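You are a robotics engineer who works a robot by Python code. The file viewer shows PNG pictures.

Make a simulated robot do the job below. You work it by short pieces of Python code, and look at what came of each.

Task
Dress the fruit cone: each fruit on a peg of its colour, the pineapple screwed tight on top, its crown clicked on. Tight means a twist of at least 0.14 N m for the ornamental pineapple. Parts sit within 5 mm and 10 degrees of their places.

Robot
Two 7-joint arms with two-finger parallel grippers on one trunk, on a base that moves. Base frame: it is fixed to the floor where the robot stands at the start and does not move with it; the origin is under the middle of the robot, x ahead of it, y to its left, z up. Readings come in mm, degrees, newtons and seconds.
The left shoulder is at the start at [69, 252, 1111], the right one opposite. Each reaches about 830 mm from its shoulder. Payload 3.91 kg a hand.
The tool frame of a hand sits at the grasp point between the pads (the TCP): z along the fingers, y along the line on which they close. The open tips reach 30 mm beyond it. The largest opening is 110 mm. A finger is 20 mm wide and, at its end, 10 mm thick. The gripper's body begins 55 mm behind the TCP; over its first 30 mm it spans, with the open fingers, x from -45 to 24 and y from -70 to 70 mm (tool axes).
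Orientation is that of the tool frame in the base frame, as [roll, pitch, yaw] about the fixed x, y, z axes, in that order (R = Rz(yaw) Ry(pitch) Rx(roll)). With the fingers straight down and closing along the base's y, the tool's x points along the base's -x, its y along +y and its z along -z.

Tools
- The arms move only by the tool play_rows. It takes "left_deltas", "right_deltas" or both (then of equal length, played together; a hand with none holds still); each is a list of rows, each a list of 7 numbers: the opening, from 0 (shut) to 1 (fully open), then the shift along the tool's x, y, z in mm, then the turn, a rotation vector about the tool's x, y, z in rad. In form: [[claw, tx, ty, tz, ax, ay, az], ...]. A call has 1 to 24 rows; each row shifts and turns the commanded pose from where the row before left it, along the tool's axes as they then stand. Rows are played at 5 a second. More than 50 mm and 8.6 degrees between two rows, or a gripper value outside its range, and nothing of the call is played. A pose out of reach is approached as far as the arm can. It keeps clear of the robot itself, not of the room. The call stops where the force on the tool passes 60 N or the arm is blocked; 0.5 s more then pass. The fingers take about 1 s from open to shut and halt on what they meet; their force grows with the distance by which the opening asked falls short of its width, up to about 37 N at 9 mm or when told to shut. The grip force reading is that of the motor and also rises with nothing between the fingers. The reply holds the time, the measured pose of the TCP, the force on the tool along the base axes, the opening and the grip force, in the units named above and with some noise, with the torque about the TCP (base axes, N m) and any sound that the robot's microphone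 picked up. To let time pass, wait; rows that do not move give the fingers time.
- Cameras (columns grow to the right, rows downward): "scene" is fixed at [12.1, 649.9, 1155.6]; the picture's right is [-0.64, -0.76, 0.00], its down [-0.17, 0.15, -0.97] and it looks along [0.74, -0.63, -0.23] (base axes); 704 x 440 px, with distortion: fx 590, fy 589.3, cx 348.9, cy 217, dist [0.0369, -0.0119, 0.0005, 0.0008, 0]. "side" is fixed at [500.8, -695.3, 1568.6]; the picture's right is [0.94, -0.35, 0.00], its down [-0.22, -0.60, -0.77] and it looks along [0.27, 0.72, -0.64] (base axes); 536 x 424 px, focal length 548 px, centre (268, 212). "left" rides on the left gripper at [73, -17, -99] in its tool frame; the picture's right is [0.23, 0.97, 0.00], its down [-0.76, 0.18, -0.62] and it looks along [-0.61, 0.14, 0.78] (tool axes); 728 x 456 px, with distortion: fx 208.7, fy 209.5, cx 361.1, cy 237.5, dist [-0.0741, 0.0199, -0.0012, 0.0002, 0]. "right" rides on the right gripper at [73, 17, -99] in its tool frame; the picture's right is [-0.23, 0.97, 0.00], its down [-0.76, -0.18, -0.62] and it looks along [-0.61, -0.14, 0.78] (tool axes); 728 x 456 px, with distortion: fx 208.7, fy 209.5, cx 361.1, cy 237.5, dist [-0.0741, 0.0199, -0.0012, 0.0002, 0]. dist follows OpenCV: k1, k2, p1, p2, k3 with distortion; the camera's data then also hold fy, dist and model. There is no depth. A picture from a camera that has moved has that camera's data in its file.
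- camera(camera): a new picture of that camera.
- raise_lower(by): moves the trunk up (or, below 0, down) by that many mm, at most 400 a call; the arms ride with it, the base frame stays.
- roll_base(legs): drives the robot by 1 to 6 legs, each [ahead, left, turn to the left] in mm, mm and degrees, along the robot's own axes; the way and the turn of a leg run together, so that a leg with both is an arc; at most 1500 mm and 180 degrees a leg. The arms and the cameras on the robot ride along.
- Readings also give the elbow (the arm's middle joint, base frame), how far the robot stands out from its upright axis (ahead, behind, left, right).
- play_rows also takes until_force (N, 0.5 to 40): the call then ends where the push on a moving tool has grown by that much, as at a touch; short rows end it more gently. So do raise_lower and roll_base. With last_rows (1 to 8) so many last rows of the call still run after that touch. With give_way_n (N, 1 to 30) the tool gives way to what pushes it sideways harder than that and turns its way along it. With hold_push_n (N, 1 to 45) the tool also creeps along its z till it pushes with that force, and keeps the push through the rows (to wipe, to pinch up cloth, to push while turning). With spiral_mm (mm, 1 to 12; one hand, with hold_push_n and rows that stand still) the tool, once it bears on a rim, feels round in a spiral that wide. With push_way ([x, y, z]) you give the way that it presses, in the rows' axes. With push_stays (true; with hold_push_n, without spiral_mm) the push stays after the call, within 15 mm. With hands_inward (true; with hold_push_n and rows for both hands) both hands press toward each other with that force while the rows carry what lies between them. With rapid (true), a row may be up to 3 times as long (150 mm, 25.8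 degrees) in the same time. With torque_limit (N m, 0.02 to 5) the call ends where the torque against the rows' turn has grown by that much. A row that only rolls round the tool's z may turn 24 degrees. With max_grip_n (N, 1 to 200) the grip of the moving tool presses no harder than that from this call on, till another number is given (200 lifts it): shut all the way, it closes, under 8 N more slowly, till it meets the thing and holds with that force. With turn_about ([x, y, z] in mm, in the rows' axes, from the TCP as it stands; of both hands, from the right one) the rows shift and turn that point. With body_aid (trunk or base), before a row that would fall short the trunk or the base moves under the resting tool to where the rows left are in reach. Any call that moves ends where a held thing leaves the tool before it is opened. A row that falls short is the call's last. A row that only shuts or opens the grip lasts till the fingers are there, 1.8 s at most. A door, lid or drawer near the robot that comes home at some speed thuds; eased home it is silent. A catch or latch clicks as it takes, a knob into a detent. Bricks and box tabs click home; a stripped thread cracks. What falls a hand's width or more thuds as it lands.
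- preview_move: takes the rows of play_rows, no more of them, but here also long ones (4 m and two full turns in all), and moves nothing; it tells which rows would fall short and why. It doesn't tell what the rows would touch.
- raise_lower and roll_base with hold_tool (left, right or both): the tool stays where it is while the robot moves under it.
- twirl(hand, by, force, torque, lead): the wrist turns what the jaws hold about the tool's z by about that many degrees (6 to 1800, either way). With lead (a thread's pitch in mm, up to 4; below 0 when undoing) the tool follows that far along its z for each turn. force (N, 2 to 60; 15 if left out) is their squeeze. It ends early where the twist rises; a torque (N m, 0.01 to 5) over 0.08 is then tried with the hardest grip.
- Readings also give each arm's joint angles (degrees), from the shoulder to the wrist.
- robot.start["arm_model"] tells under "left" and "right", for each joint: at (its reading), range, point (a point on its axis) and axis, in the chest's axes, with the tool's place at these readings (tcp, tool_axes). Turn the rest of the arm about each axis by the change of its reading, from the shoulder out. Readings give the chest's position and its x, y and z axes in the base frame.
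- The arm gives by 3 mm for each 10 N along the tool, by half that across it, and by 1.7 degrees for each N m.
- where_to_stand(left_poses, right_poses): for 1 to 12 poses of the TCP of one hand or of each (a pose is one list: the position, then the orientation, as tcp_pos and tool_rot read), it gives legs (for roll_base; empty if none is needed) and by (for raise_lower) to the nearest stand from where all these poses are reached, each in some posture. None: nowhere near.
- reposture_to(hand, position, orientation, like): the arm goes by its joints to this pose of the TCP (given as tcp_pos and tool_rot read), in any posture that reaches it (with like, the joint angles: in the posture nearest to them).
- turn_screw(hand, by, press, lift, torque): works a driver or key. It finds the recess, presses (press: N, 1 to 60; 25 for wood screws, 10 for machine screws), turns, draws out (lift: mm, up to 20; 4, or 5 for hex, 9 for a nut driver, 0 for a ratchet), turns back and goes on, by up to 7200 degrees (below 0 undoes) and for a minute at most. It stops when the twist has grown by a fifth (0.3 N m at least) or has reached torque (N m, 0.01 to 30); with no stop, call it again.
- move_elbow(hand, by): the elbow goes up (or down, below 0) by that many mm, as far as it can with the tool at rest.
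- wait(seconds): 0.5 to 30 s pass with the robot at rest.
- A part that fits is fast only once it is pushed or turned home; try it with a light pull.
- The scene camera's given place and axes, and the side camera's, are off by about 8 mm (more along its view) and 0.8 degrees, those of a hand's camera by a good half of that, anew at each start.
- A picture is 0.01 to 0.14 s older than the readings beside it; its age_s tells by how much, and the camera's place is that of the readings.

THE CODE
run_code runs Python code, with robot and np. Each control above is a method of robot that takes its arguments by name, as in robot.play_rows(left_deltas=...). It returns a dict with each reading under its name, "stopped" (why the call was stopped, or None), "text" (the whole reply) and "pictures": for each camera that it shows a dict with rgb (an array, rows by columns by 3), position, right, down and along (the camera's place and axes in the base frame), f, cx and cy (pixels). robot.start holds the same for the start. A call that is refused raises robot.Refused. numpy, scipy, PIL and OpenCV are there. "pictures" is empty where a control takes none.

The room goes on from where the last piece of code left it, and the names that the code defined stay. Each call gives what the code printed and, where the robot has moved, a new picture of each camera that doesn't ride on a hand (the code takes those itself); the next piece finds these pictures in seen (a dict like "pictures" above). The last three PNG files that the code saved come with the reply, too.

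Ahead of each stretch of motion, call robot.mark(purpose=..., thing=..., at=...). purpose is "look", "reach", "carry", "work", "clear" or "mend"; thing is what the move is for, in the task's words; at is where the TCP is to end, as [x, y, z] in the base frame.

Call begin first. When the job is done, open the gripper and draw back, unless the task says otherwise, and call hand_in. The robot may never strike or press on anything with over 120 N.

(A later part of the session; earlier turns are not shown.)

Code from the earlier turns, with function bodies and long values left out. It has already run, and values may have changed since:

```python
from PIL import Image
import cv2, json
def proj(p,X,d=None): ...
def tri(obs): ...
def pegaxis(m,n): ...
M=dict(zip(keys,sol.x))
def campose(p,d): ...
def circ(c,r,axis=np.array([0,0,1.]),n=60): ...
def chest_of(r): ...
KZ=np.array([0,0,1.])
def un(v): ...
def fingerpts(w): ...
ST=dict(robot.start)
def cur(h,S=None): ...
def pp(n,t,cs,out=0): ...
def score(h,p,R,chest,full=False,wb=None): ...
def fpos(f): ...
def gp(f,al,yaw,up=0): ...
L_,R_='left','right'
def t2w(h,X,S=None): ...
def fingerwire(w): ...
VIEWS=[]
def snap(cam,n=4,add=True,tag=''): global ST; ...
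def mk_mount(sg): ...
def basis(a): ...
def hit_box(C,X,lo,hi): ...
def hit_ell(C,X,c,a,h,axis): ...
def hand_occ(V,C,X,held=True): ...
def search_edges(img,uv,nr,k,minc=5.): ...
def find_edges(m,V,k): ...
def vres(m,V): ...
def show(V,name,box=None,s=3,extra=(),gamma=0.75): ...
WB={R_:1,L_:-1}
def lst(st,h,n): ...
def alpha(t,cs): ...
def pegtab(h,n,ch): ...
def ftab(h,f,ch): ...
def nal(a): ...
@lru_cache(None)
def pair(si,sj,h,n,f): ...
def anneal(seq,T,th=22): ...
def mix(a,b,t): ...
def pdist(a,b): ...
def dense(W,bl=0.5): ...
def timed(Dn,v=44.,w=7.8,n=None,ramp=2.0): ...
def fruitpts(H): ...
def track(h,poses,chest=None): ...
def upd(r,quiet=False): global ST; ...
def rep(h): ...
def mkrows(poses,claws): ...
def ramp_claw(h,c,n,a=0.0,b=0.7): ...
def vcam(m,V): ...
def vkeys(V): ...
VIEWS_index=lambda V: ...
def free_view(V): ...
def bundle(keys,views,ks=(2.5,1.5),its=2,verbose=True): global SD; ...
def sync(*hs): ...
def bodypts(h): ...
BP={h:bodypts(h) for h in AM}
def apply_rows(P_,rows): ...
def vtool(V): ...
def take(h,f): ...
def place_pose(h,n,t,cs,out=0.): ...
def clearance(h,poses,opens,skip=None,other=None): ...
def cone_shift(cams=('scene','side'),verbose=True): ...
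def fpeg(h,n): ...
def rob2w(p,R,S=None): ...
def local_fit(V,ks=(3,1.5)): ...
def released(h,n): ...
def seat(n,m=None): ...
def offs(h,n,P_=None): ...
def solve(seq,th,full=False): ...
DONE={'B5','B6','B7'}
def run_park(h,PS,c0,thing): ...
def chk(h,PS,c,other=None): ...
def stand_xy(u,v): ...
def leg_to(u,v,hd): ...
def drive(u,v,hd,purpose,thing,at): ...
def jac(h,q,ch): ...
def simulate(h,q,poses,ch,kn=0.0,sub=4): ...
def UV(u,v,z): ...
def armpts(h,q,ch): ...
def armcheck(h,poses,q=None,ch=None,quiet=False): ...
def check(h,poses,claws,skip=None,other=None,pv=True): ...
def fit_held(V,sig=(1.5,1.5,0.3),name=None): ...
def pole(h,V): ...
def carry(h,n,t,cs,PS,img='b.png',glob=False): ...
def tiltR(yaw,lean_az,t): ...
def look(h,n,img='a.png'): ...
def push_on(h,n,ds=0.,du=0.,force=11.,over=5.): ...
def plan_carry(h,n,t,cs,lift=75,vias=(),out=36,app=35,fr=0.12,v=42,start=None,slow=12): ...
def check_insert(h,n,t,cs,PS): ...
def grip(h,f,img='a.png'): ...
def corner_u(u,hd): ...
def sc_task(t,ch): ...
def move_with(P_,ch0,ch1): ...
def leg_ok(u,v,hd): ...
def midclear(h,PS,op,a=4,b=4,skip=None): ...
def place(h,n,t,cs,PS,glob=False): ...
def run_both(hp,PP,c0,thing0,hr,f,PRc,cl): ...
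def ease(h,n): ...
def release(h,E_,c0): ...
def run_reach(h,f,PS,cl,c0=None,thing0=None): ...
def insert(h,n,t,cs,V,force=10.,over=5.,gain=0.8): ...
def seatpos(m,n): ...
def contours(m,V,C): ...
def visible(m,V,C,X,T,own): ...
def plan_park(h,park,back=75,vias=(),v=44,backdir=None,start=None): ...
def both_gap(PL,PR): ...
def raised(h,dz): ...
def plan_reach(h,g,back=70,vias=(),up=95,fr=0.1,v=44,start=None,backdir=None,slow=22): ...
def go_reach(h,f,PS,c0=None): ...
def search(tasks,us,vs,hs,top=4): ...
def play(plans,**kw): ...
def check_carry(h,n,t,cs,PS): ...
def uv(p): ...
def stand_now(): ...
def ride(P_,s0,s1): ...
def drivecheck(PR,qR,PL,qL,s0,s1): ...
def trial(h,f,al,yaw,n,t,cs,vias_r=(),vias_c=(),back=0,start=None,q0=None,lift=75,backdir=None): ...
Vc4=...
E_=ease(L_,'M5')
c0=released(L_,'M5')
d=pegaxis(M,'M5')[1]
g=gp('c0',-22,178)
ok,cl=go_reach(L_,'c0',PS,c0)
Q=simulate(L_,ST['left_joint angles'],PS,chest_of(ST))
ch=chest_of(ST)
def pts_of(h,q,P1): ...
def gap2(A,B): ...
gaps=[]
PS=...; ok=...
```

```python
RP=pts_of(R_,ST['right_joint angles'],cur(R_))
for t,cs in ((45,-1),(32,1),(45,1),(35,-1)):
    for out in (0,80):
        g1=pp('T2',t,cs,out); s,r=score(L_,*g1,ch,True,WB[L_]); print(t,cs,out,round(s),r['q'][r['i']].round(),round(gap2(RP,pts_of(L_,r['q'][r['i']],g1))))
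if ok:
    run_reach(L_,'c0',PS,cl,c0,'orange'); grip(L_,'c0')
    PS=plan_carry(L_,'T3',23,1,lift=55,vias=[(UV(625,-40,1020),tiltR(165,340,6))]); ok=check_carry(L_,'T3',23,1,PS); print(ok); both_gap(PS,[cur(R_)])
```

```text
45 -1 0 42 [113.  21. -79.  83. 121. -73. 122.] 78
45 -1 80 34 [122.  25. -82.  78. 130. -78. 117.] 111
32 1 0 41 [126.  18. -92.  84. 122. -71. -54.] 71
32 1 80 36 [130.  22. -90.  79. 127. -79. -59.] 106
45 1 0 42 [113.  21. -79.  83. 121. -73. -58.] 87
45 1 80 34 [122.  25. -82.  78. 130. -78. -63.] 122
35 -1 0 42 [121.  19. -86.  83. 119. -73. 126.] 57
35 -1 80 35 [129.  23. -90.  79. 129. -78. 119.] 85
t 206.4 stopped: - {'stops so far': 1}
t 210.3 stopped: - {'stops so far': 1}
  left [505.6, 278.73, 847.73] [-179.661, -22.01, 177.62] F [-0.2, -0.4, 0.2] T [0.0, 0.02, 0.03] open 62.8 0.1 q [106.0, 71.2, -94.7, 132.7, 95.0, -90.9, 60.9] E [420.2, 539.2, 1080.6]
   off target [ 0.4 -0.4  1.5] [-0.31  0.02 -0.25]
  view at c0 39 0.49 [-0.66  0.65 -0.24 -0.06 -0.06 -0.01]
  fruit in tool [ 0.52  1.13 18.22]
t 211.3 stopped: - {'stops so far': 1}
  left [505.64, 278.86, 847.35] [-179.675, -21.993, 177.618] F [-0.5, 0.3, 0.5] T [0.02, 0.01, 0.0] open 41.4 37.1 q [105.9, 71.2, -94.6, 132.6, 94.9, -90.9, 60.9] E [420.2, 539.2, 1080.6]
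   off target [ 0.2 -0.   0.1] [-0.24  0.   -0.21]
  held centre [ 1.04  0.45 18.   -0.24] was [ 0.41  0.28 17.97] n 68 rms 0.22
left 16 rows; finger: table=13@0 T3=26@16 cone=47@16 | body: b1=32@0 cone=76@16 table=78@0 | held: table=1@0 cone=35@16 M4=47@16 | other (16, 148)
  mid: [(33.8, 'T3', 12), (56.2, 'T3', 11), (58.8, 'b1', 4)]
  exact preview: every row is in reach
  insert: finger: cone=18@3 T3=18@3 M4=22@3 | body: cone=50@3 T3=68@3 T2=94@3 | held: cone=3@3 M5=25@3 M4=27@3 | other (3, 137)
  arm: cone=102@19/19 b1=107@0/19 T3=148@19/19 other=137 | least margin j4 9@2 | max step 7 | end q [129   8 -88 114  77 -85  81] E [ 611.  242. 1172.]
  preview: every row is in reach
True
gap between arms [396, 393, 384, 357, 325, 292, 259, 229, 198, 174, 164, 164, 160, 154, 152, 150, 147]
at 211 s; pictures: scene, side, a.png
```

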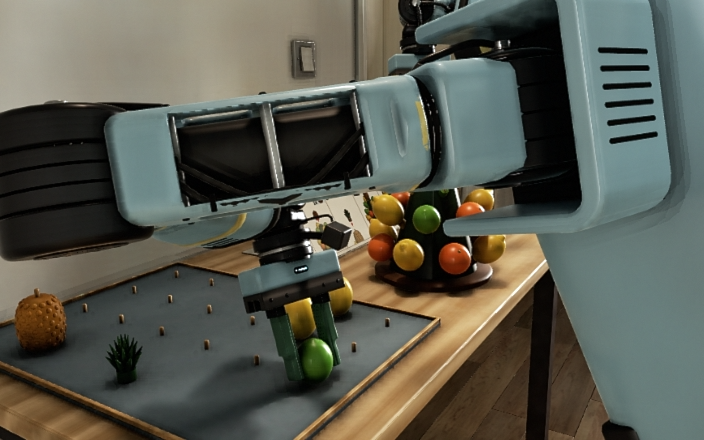

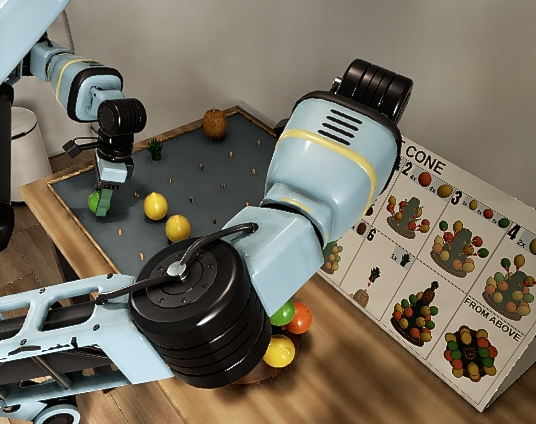

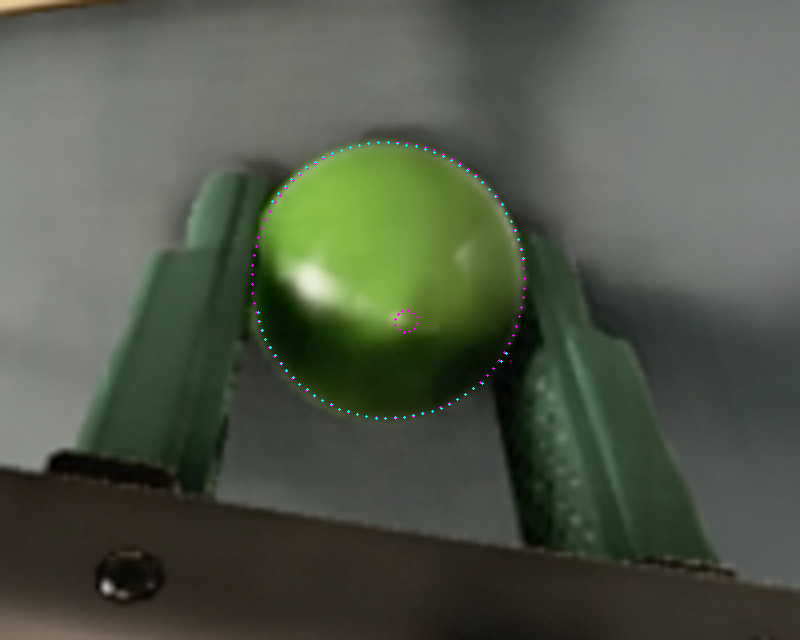

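```python
o=place(L_,'T3',23,1,PS)
```

```text
t 215.0 stopped: - {'stops so far': 1}
  left [588.71, -84.19, 1021.46] [179.93, 22.931, 152.455] F [1.6, 1.0, 0.8] T [0.01, 0.03, 0.0] open 41.4 36.4 q [130.7, 8.9, -84.5, 117.7, 81.0, -88.4, 83.9] E [606.8, 248.3, 1185.4]
   off target [ 1.6 -0.7 -1.6] [0.36 0.05 0.22]
  view pre T3 186 0.27 [ 0.3  -0.14 -0.34  0.06  0.05  0.08]
  held centre [ 0.4   0.22 17.96  0.34] was [ 0.72  0.36 17.98] n 66 rms 0.24
  before {'side': -0.65, 'up': -0.39, 'out': 33.95, 'tilt': 0.51} {'side': -0.31, 'up': 0.11, 'out': 33.65, 'tilt': 0.42}
t 217.2 stopped: - {'stops so far': 1}
  left [609.72, -95.77, 996.47] [-179.873, 23.291, 152.465] F [-4.1, 3.1, 5.0] T [0.1, 0.03, -0.02] open 41.4 36.9 q [127.9, 7.8, -87.4, 113.7, 76.8, -86.0, 81.3] E [609.6, 242.2, 1168.6]
   off target [-2.6  1.7  1.9] [-0.04 -0.2   0.11]
   {'side': 0.4, 'up': -0.4, 'out': -1.02, 'tilt': 0.24} {'Fside': -0.9, 'Fup': -0.0, 'Fout': 7.1}
at 217 s; pictures: scene, side, b.png
```

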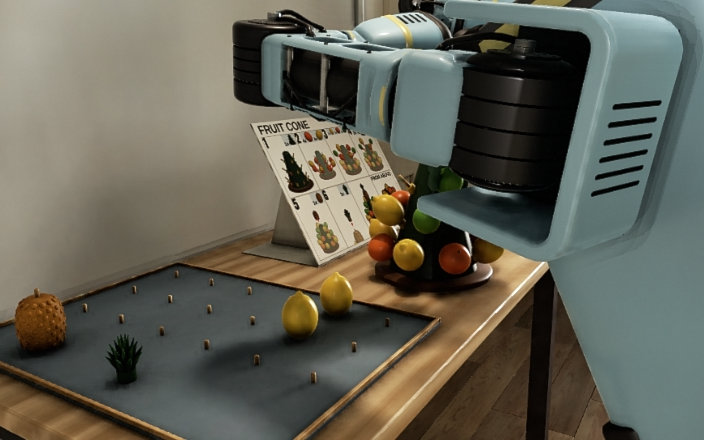

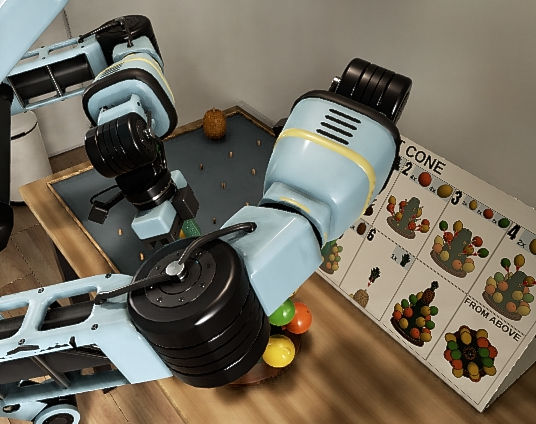

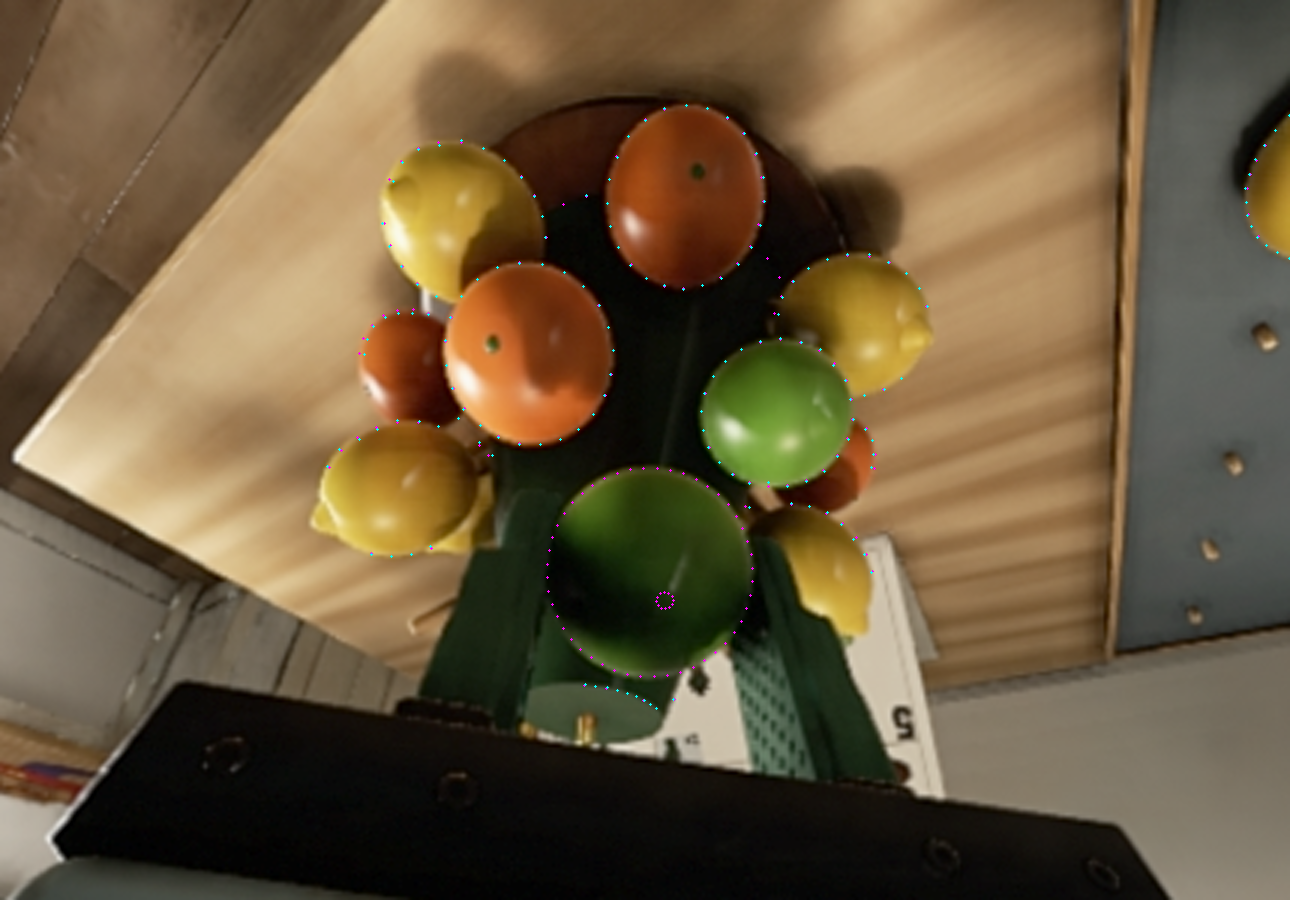

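```python
Vt3=snap(L_,tag='seat T3',add=False); show(Vt3,'a.png',(200,60,520,300),4)
E_=ease(L_,'T3'); c0=released(L_,'T3'); DONE.add('T3'); d=pegaxis(M,'T3')[1]
for al,yaw,t in((0,150,45),(0,125,45),(-8,130,37)):
    trial(L_,'b1',al,yaw,'T2',t,1,vias_r=[(UV(590,-110,1030),tiltR(145,170,8))],vias_c=[(UV(690,-80,1040),tiltR(90,75,25))],back=55,start=E_,backdir=un(d+0.2*KZ),lift=70)
```

```text
-- b1 0 150 T2 45 1 14 finger: b1=9@13 T3=10@1 table=19@14 | body: b1=38@14 a1=41@14 T3=44@0 | other (0, 136)
  arm: cone=102@0/19 b1=118@14/19 T3=122@0/19 other=136 | least margin j4 13@9 | max step 7 | end q [109  58 -93 128  79 -84  42] E [ 485.  500. 1078.]
   20 finger: table=19@0 cone=21@20 T2=22@19.5 | body: a1=41@0 T2=70@20 cone=73@20 | held: table=2@0 cone=3@20 M3=12@20 | other (20, 77)
  arm: a1=132@0/19 T2=150@20/19 M3=153@20/19 other=146 | least margin j4 15@2 | max step 8 | end q [108  19 -71  83 114 -77 -55] E [ 602.  312. 1062.]
  mid: [(36.0, 'T2', 14), (46.1, 'a1', 3), (51.2, 'a1', 4)]
-- b1 0 125 T2 45 1 14 finger: b1=9@13 T3=10@1 table=19@14 | body: b1=38@14 T3=44@0 a1=49@14 | other (0, 136)
  arm: cone=102@0/19 b1=118@14/19 T3=122@0/19 other=136 | least margin j4 13@9 | max step 11 | end q [109  58 -92 128  79 -85  17] E [ 485.  500. 1076.]
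   17 finger: table=19@0 cone=21@17 T2=22@16.5 | body: a1=49@0 T2=70@17 cone=73@17 | held: table=2@0 cone=3@17 M3=12@17 | other (17, 77)
  arm: a1=132@0/19 T2=150@17/19 M3=153@17/19 other=146 | least margin j4 15@2 | max step 8 | end q [108  19 -71  83 115 -77 -55] E [ 603.  312. 1063.]
  mid: [(39.9, 'T2', 11), (49.4, 'a1', 3), (57.2, 'a1', 4)]
-- b1 -8 130 T2 37 1 14 finger: b1=9@13 T3=10@1 table=18@14 | body: a1=37@14 b1=38@14 T3=44@0 | other (0, 136)
  arm: cone=102@0/19 b1=117@14/19 T3=122@0/19 other=136 | least margin j6 17@8 | max step 10 | end q [110  53 -94 124  83 -91  23] E [ 509.  479. 1078.]
   18 finger: table=18@0 cone=21@18 T2=21@17.5 | body: a1=37@0 cone=64@18 T2=70@18 | held: table=2@0 cone=3@18 M3=12@18 | other (18, 68)
  arm: a1=122@0/19 cone=132@18/19 T2=150@18/19 other=128 | least margin j4 19@2 | max step 8 | end q [111  18 -73  83 110 -80 -51] E [ 607.  301. 1081.]
  mid: [(36.3, 'T2', 12), (48.3, 'a1', 3), (53.2, 'a1', 4)]
at 217 s; pictures: a.png
```

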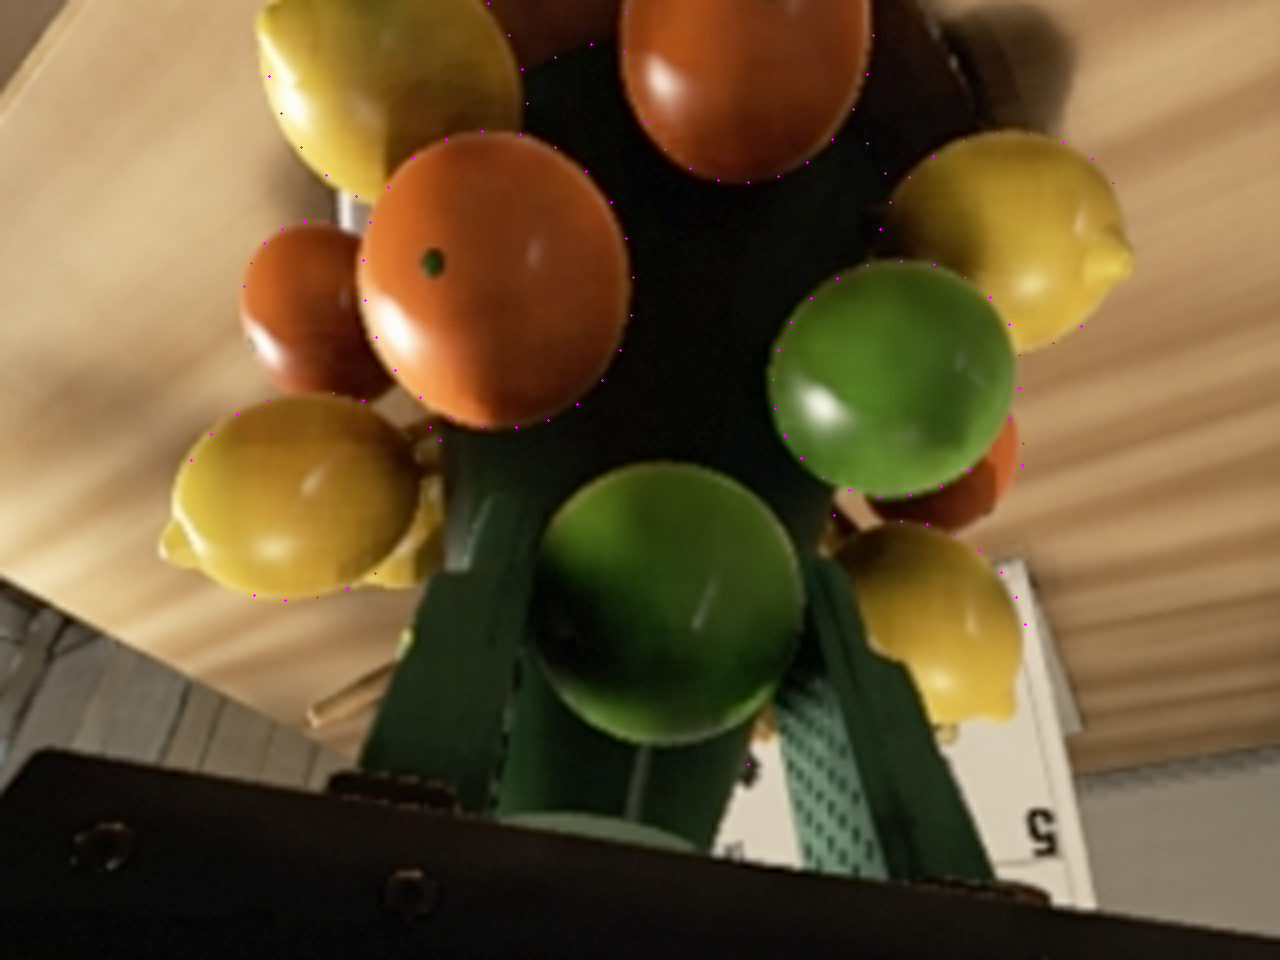

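```python
g=gp('b1',0,125)
PS=plan_reach(L_,g,back=55,vias=[(UV(600,-110,1025),tiltR(143,170,7))],start=E_,backdir=un(d+0.2*KZ),up=85)
ok,cl=go_reach(L_,'b1',PS,c0)
if ok:
    run_reach(L_,'b1',PS,cl,c0,'lime'); grip(L_,'b1')
    PS=plan_carry(L_,'T2',45,1,lift=70,vias=[(UV(690,-80,1040),tiltR(90,75,25))]); ok=check_carry(L_,'T2',45,1,PS); print(ok); both_gap(PS,[cur(R_)])
```

```text
left 14 rows; finger: T3=3@1 b1=9@13 cone=19@0 | body: b1=38@14 T3=44@0 a1=49@14 | other (0, 136)
  arm: cone=102@0/19 b1=118@14/19 T3=122@0/19 other=136 | least margin j4 14@9 | max step 10 | end q [109  58 -93 128  79 -84  17] E [ 485.  500. 1077.]
  preview: every row is in reach
  mid: [(36.3, 'T3', 4), (61.7, 'b1', 8), (74.4, 'T3', 5)]
t 217.8 stopped: - {'stops so far': 1}
t 220.9 stopped: - {'stops so far': 1}
  left [606.21, 218.69, 851.11] [-179.732, -0.123, 125.128] F [0.0, 0.7, -0.7] T [0.0, 0.0, -0.02] open 67.3 0.1 q [107.7, 58.7, -92.6, 127.6, 78.6, -84.1, 16.5] E [483.8, 502.0, 1079.4]
   off target [-0.5  0.6 -0.8] [-0.05  0.29  0.13]
  view at b1 35 0.32 [ 0.79  0.49  0.13 -0.05  0.07  0.01]
  fruit in tool [-0.51 -0.95 15.47]
t 222.0 stopped: - {'stops so far': 1}
  left [606.35, 218.08, 850.82] [-179.58, -0.087, 124.813] F [-1.7, -1.0, -0.1] T [-0.09, 0.06, -0.02] open 47.5 37.1 q [107.7, 58.8, -92.5, 127.5, 78.6, -84.1, 16.0] E [482.0, 496.6, 1078.7]
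   off target [-0.  -0.4 -0.6] [-0.16  0.34 -0.21]
  held centre [-0.54  0.16 15.32  0.11] was [-0.45 -0.18 15.33] n 77 rms 0.19
left 15 rows; finger: table=18@0 T2=31@15 M3=43@15 | body: a1=49@0 table=103@0 cone=103@15 | held: table=2@0 M3=29@15 cone=35@15 | other (14, 95)
  mid: [(40.0, 'T2', 11), (49.5, 'a1', 3), (57.5, 'a1', 4)]
  exact preview: every row is in reach
  insert: finger: cone=21@3 T2=21@2.5 M3=28@3 | body: T2=70@3 cone=72@3 M3=72@3 | held: cone=3@3 M3=12@3 T3=41@3 | other (3, 77)
  arm: a1=131@0/19 T2=150@18/19 M3=152@18/19 other=146 | least margin j4 15@2 | max step 8 | end q [108  20 -71  83 115 -77 -56] E [ 602.  311. 1065.]
  preview: every row is in reach
True
gap between arms [337, 333, 323, 314, 305, 297, 286, 264, 238, 210, 174, 138, 115, 110, 106, 103]
at 222 s; pictures: scene, side, a.png
```

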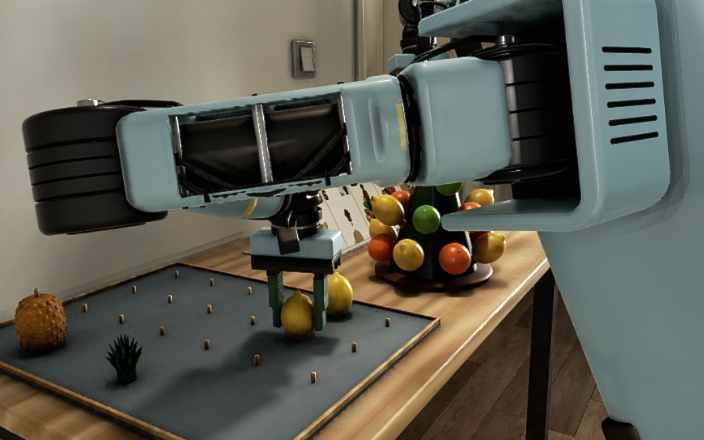

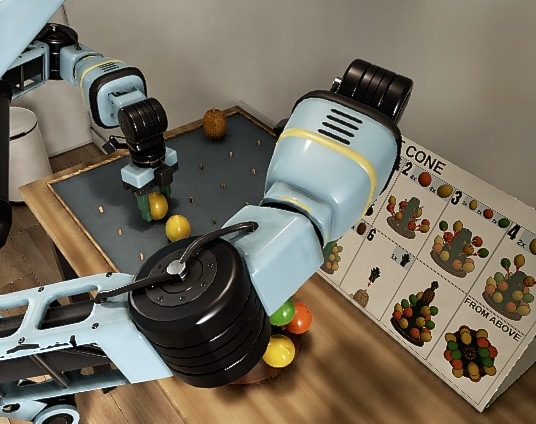

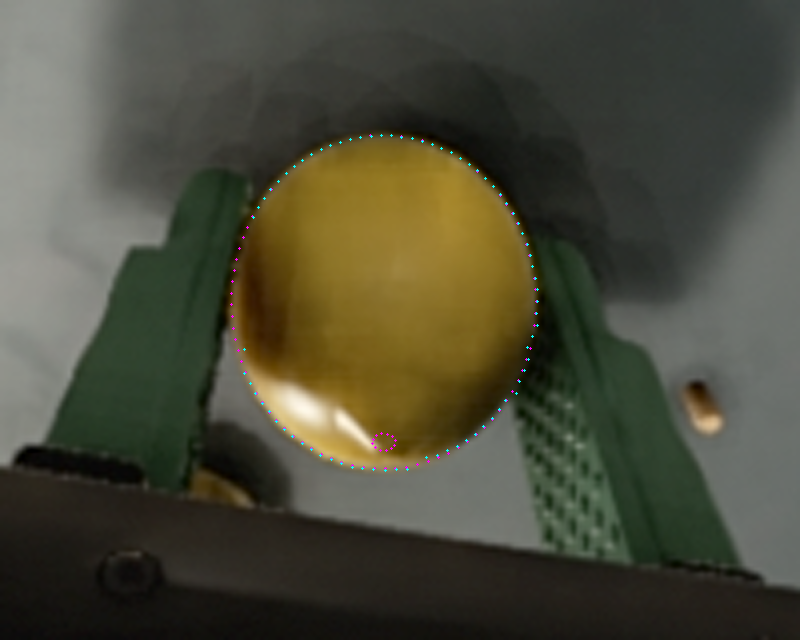

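```python
o=place(L_,'T2',45,1,PS)
```

```text
t 225.3 stopped: - {'stops so far': 1}
  left [719.25, -35.91, 1021.04] [-179.827, 45.018, 62.398] F [-0.4, -0.1, -0.5] T [-0.04, -0.01, -0.01] open 47.5 37.0 q [111.0, 21.5, -69.3, 81.1, 117.5, -81.4, -56.5] E [603.6, 325.8, 1076.2]
   off target [-0.3 -0.2  1.2] [-0.04 -0.09 -0.  ]
  view pre T2 143 0.53 [ 0.48 -0.8  -0.98  0.18  0.04  0.08]
  held centre [-0.41  0.17 15.32  0.12] was [-0.5  -0.01 15.33] n 75 rms 0.55
  before {'side': -0.25, 'up': -0.84, 'out': 36.67, 'tilt': 0.22} {'side': -0.0, 'up': 0.95, 'out': 36.63, 'tilt': 0.07}
t 227.4 stopped: - {'stops so far': 1}
  left [706.85, -58.61, 994.3] [179.917, 45.163, 62.399] F [2.8, 3.3, 8.6] T [-0.09, -0.04, 0.07] open 47.5 36.7 q [108.3, 19.5, -70.4, 83.1, 114.4, -77.6, -54.9] E [603.2, 311.7, 1059.4]
   off target [1.7 3.5 2.8] [-0.25 -0.16  0.18]
   {'side': 0.31, 'up': 0.37, 'out': -0.56, 'tilt': 0.35} {'Fside': -1.0, 'Fup': 3.1, 'Fout': 9.1}
at 227 s; pictures: scene, side, b.png
```

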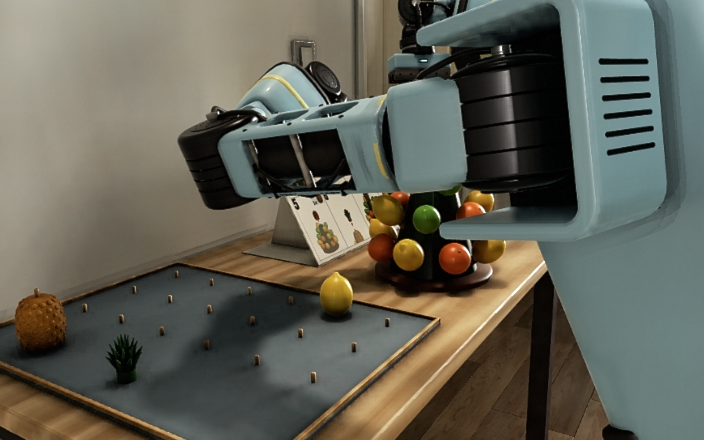

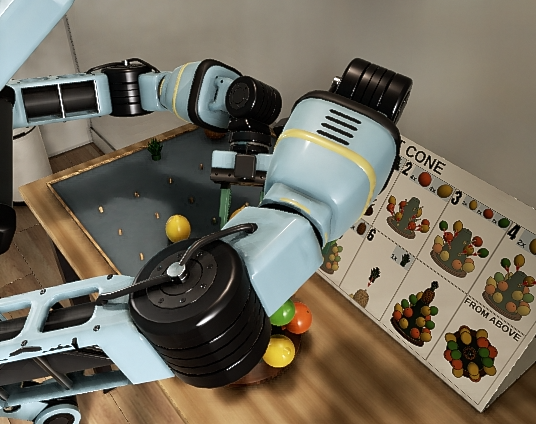

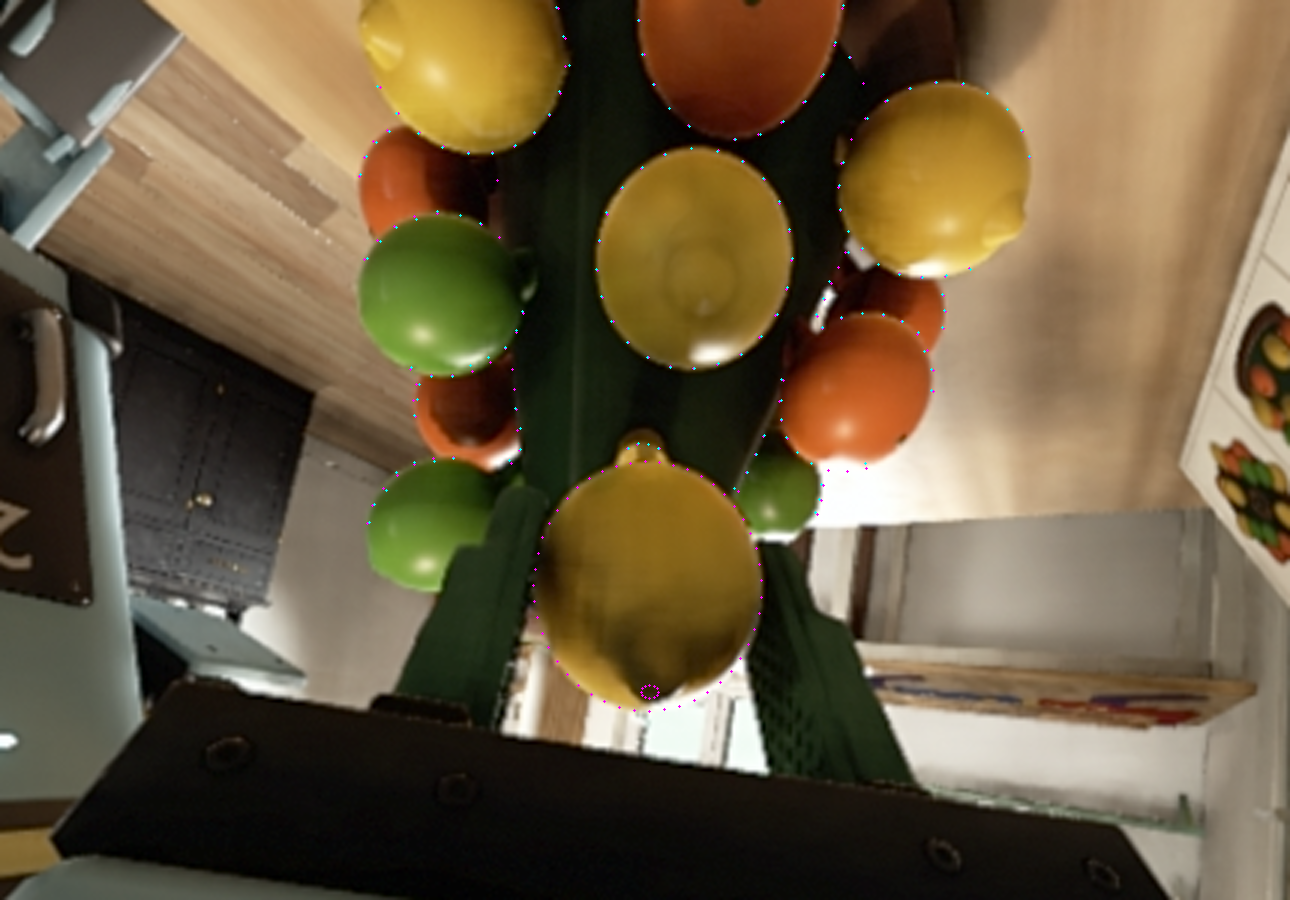

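```python
AV=VIEWS+[Vc4]
for nm,X in (('pine',np.array([815,481.5,845.])),('crown',np.array([653,434,835.]))):
    o=[]
    for i,V in enumerate(AV):
        d=vcam(M,V); C,R=campose(V['p'],d); x=R@(X-C)
        if x[2]<20: continue
        u=proj(V['p'],X[None],d)[0]; H,W=V['p']['rgb'].shape[:2]
        if 10<u[0]<W-10 and 0<u[1]<H and np.hypot(x[0],x[1])/x[2]<1.9: o.append((round(V['p']['f']/np.linalg.norm(x),2),i,V['cam'],V['tag'],u.round().tolist()))
    print(nm,sorted(o,reverse=True)[:24])
```

```text
pine [(np.float64(1.5), 27, 'left', 'at c5', [590.0, 61.0]), (np.float64(1.38), 44, 'left', 'hold c4', [469.0, 42.0]), (np.float64(1.37), 38, 'left', 'at c4', [467.0, 39.0]), (np.float64(0.8), 19, 'right', 'at b4', [569.0, 268.0]), (np.float64(0.79), 31, 'right', 'at c3', [432.0, 288.0]), (np.float64(0.71), 10, 'left', 'at c2', [506.0, 335.0]), (np.float64(0.67), 25, 'left', 'at b3', [437.0, 353.0]), (np.float64(0.67), 0, 'scene', 'start', [41.0, 318.0]), (np.float64(0.64), 17, 'right', 'at a4', [700.0, 243.0]), (np.float64(0.61), 29, 'right', 'at a3', [715.0, 243.0]), (np.float64(0.59), 37, 'left', 'park YS', [448.0, 193.0]), (np.float64(0.58), 13, 'left', 'F1 park', [348.0, 202.0]), (np.float64(0.58), 8, 'left', 'at c1', [558.0, 339.0]), (np.float64(0.55), 36, 'right', 'at b2', [456.0, 297.0]), (np.float64(0.5), 7, 'left', 'pre c1', [505.0, 266.0]), (np.float64(0.45), 33, 'right', 'at b0', [710.0, 303.0]), (np.float64(0.42), 34, 'right', 'lifted b0', [632.0, 220.0]), (np.float64(0.4), 5, 'right', 'at a0', [581.0, 377.0]), (np.float64(0.39), 1, 'side', 'start', [214.0, 122.0]), (np.float64(0.38), 4, 'right', 'pre a0', [542.0, 325.0]), (np.float64(0.31), 2, 'left', 'start', [391.0, 293.0]), (np.float64(0.28), 39, 'left', 'pre M5', [570.0, 288.0]), (np.float64(0.26),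 6, 'right', 'pre B7', [588.0, 196.0]), (np.float64(0.25), 3, 'right', 'start', [590.0, 231.0])]
crown [(np.float64(1.29), 31, 'right', 'at c3', [574.0, 173.0]), (np.float64(1.25), 10, 'left', 'at c2', [528.0, 201.0]), (np.float64(0.96), 8, 'left', 'at c1', [546.0, 248.0]), (np.float64(0.78), 25, 'left', 'at b3', [578.0, 274.0]), (np.float64(0.78), 0, 'scene', 'start', [126.0, 355.0]), (np.float64(0.76), 36, 'right', 'at b2', [551.0, 243.0]), (np.float64(0.74), 40, 'left', 'at c0', [490.0, 387.0]), (np.float64(0.7), 37, 'left', 'park YS', [431.0, 63.0]), (np.float64(0.7), 13, 'left', 'F1 park', [359.0, 81.0]), (np.float64(0.69), 7, 'left', 'pre c1', [479.0, 182.0]), (np.float64(0.57), 34, 'right', 'lifted b0', [618.0, 132.0]), (np.float64(0.52), 5, 'right', 'at a0', [650.0, 318.0]), (np.float64(0.48), 4, 'right', 'pre a0', [578.0, 262.0]), (np.float64(0.41), 1, 'side', 'start', [155.0, 148.0]), (np.float64(0.37), 2, 'left', 'start', [393.0, 252.0]), (np.float64(0.32), 39, 'left', 'pre M5', [647.0, 258.0]), (np.float64(0.31), 6, 'right', 'pre B7', [688.0, 160.0]), (np.float64(0.28), 3, 'right', 'start', [596.0, 179.0])]
at 227 s; pictures: none, as the robot has not moved
```

```python
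def crop(V,X,half,size=380,curves=lambda V,C:[],gamma=0.7):
    d=vcam(M,V); C,R=campose(V['p'],d); u=proj(V['p'],X[None],d)[0]; x=R@(X-C); r=half*V['p']['f']/x[2]
    s=size/(2*r); A=np.array([[s,0,size/2-s*u[0]],[0,s,size/2-s*u[1]]])
    im=cv2.warpAffine((np.clip(V['p']['rgb']/255.,0,1)**gamma*255).astype(np.uint8),A,(size,size),flags=cv2.INTER_CUBIC)
    for Y in curves(V,C):
        for w in proj(V['p'],Y,d)@A[:,:2].T+A[:,2]:
            if np.abs(w).max()<1e4: cv2.circle(im,(int(round(w[0])),int(round(w[1]))),1,(255,0,255),-1)
    cv2.putText(im,V['tag'],(4,14),0,0.5,(255,255,255),1); return im,A
def sheet(ids,X,half,name,size=380,cols=4,**kw):
    ims=[crop(AV[i] if isinstance(i,int) else i,X,half,size,**kw)[0] for i in ids]
    while len(ims)%cols: ims.append(np.zeros_like(ims[0]))
    Image.fromarray(np.vstack([np.hstack(ims[i:i+cols]) for i in range(0,len(ims),cols)])).save(name)
sheet([27,44,19,31,10,25,0,37,13,8,36,7],np.array([815,481.5,845.]),58,'a.png')
sheet([31,10,8,25,0,36,40,37,13,7,34,1],np.array([653,434,835.]),42,'b.png')
```

```text
at 227 s; pictures: a.png, b.png
```

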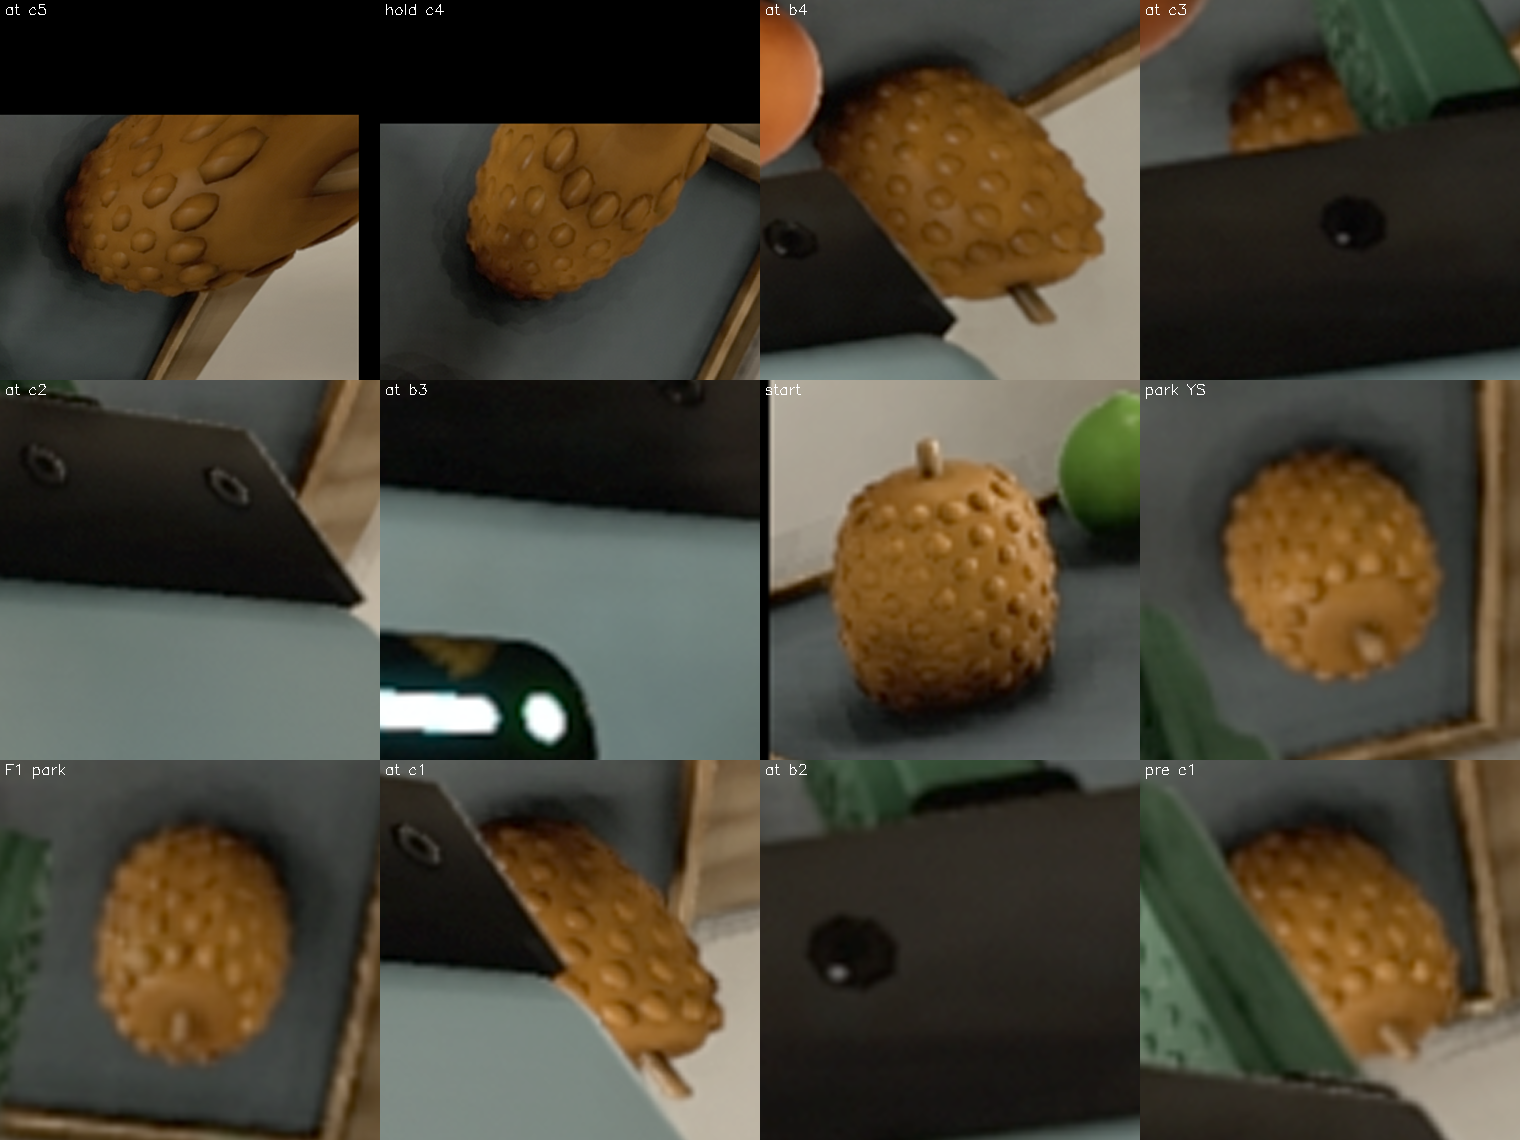

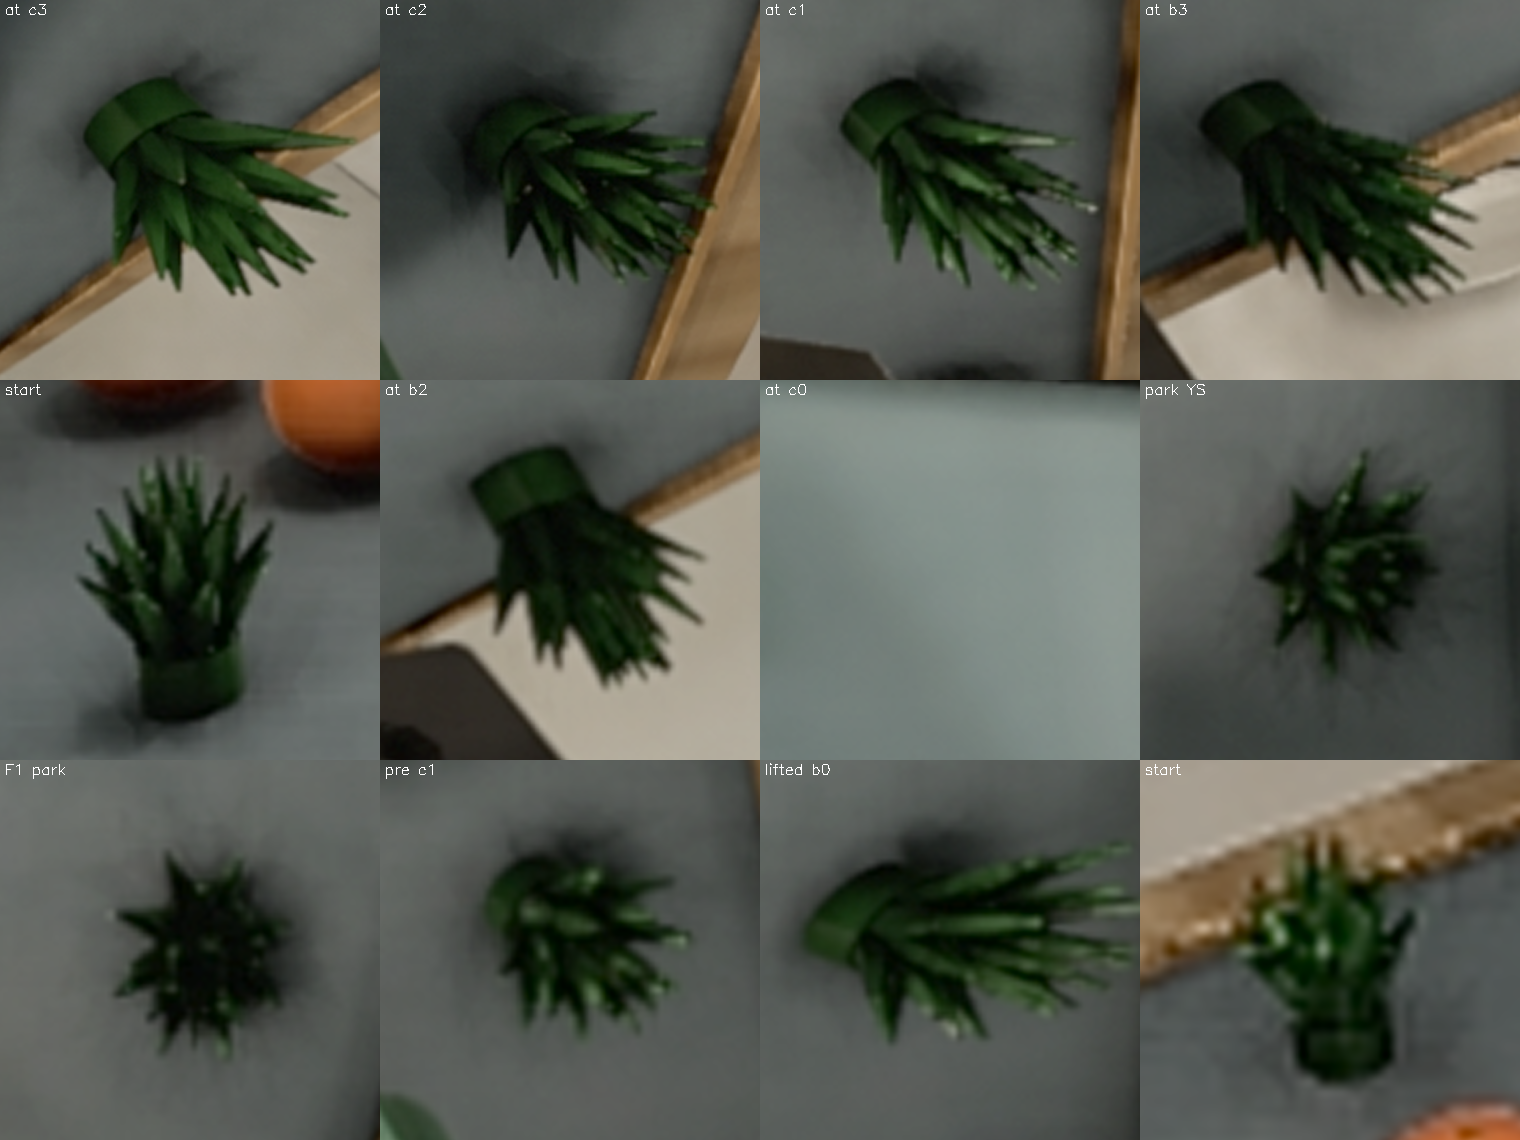

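```python
X0=np.array([815,481.5,845.])
def ob(i,w,X=X0,half=58,size=380):
    V=AV[i] if isinstance(i,int) else i
    A=crop(V,X,half,size)[1]; return (V['p'],(np.array(w,float)-A[:,2])/A[0,0],vcam(M,V))
tip,res=tri([ob(19,(286,318)),ob(0,(167,62)),ob(37,(232,273)),ob(13,(178,274)),ob(8,(303,333)),ob(7,(270,293))]); print(tip,res)
bs,res=tri([ob(19,(260,289)),ob(0,(171,94)),ob(37,(220,255)),ob(7,(247,270))]); print(bs,res)
def revsil(C,c,prof,axis=KZ):
    """outline points of a body of revolution; prof rows (r,z) along axis from c"""
    prof=np.asarray(prof,float); v=C-c; h=v@axis; w=v-h*axis; D=np.linalg.norm(w); e1=w/D; e2=np.cross(axis,e1)
    r,z=prof.T; dr=np.gradient(r); dz=np.gradient(z)
    cs=(r+(h-z)*dr/np.where(np.abs(dz)<1e-6,1e-6,dz))/D; ok=np.abs(cs)<1; sn=np.sqrt(1-cs[ok]**2)
    return np.vstack([c+np.outer(r[ok]*cs[ok],e1)+s*np.outer(r[ok]*sn,e2)+np.outer(z[ok],axis) for s in(1,-1)])
def pprof(a=30,h=36,p=3.,n=120):
    t=np.linspace(-np.pi/2+0.02,np.pi/2-0.02,n); return np.stack([a*np.cos(t)**(2/p),h*np.sign(t)*np.abs(np.sin(t))**(2/p)],1)
pc=np.array([tip[0],tip[1],841.])
sheet([27,44,19,0,37,13,8,7],X0,58,'a.png',curves=lambda V,C:[revsil(C,pc,pprof(30,35.5,3)),circ(tip,2.5,KZ,10),circ(np.r_[tip[:2],bs[2]],2.5,KZ,10)])
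```

```text
[815.19 482.31 885.87] [array([ 0.3, -0.2]), array([0.5, 0.2]), array([ 0.4, -0.8]), array([0.6, 1.1]), array([-0.7,  0.5]), array([-0.7, -0. ])]
[816.45 482.26 876.55] [array([-1.3, -0.8]), array([ 0.3, -0.7]), array([ 0.5, -0.3]), array([0.1, 0.1])]
at 227 s; pictures: a.png
```

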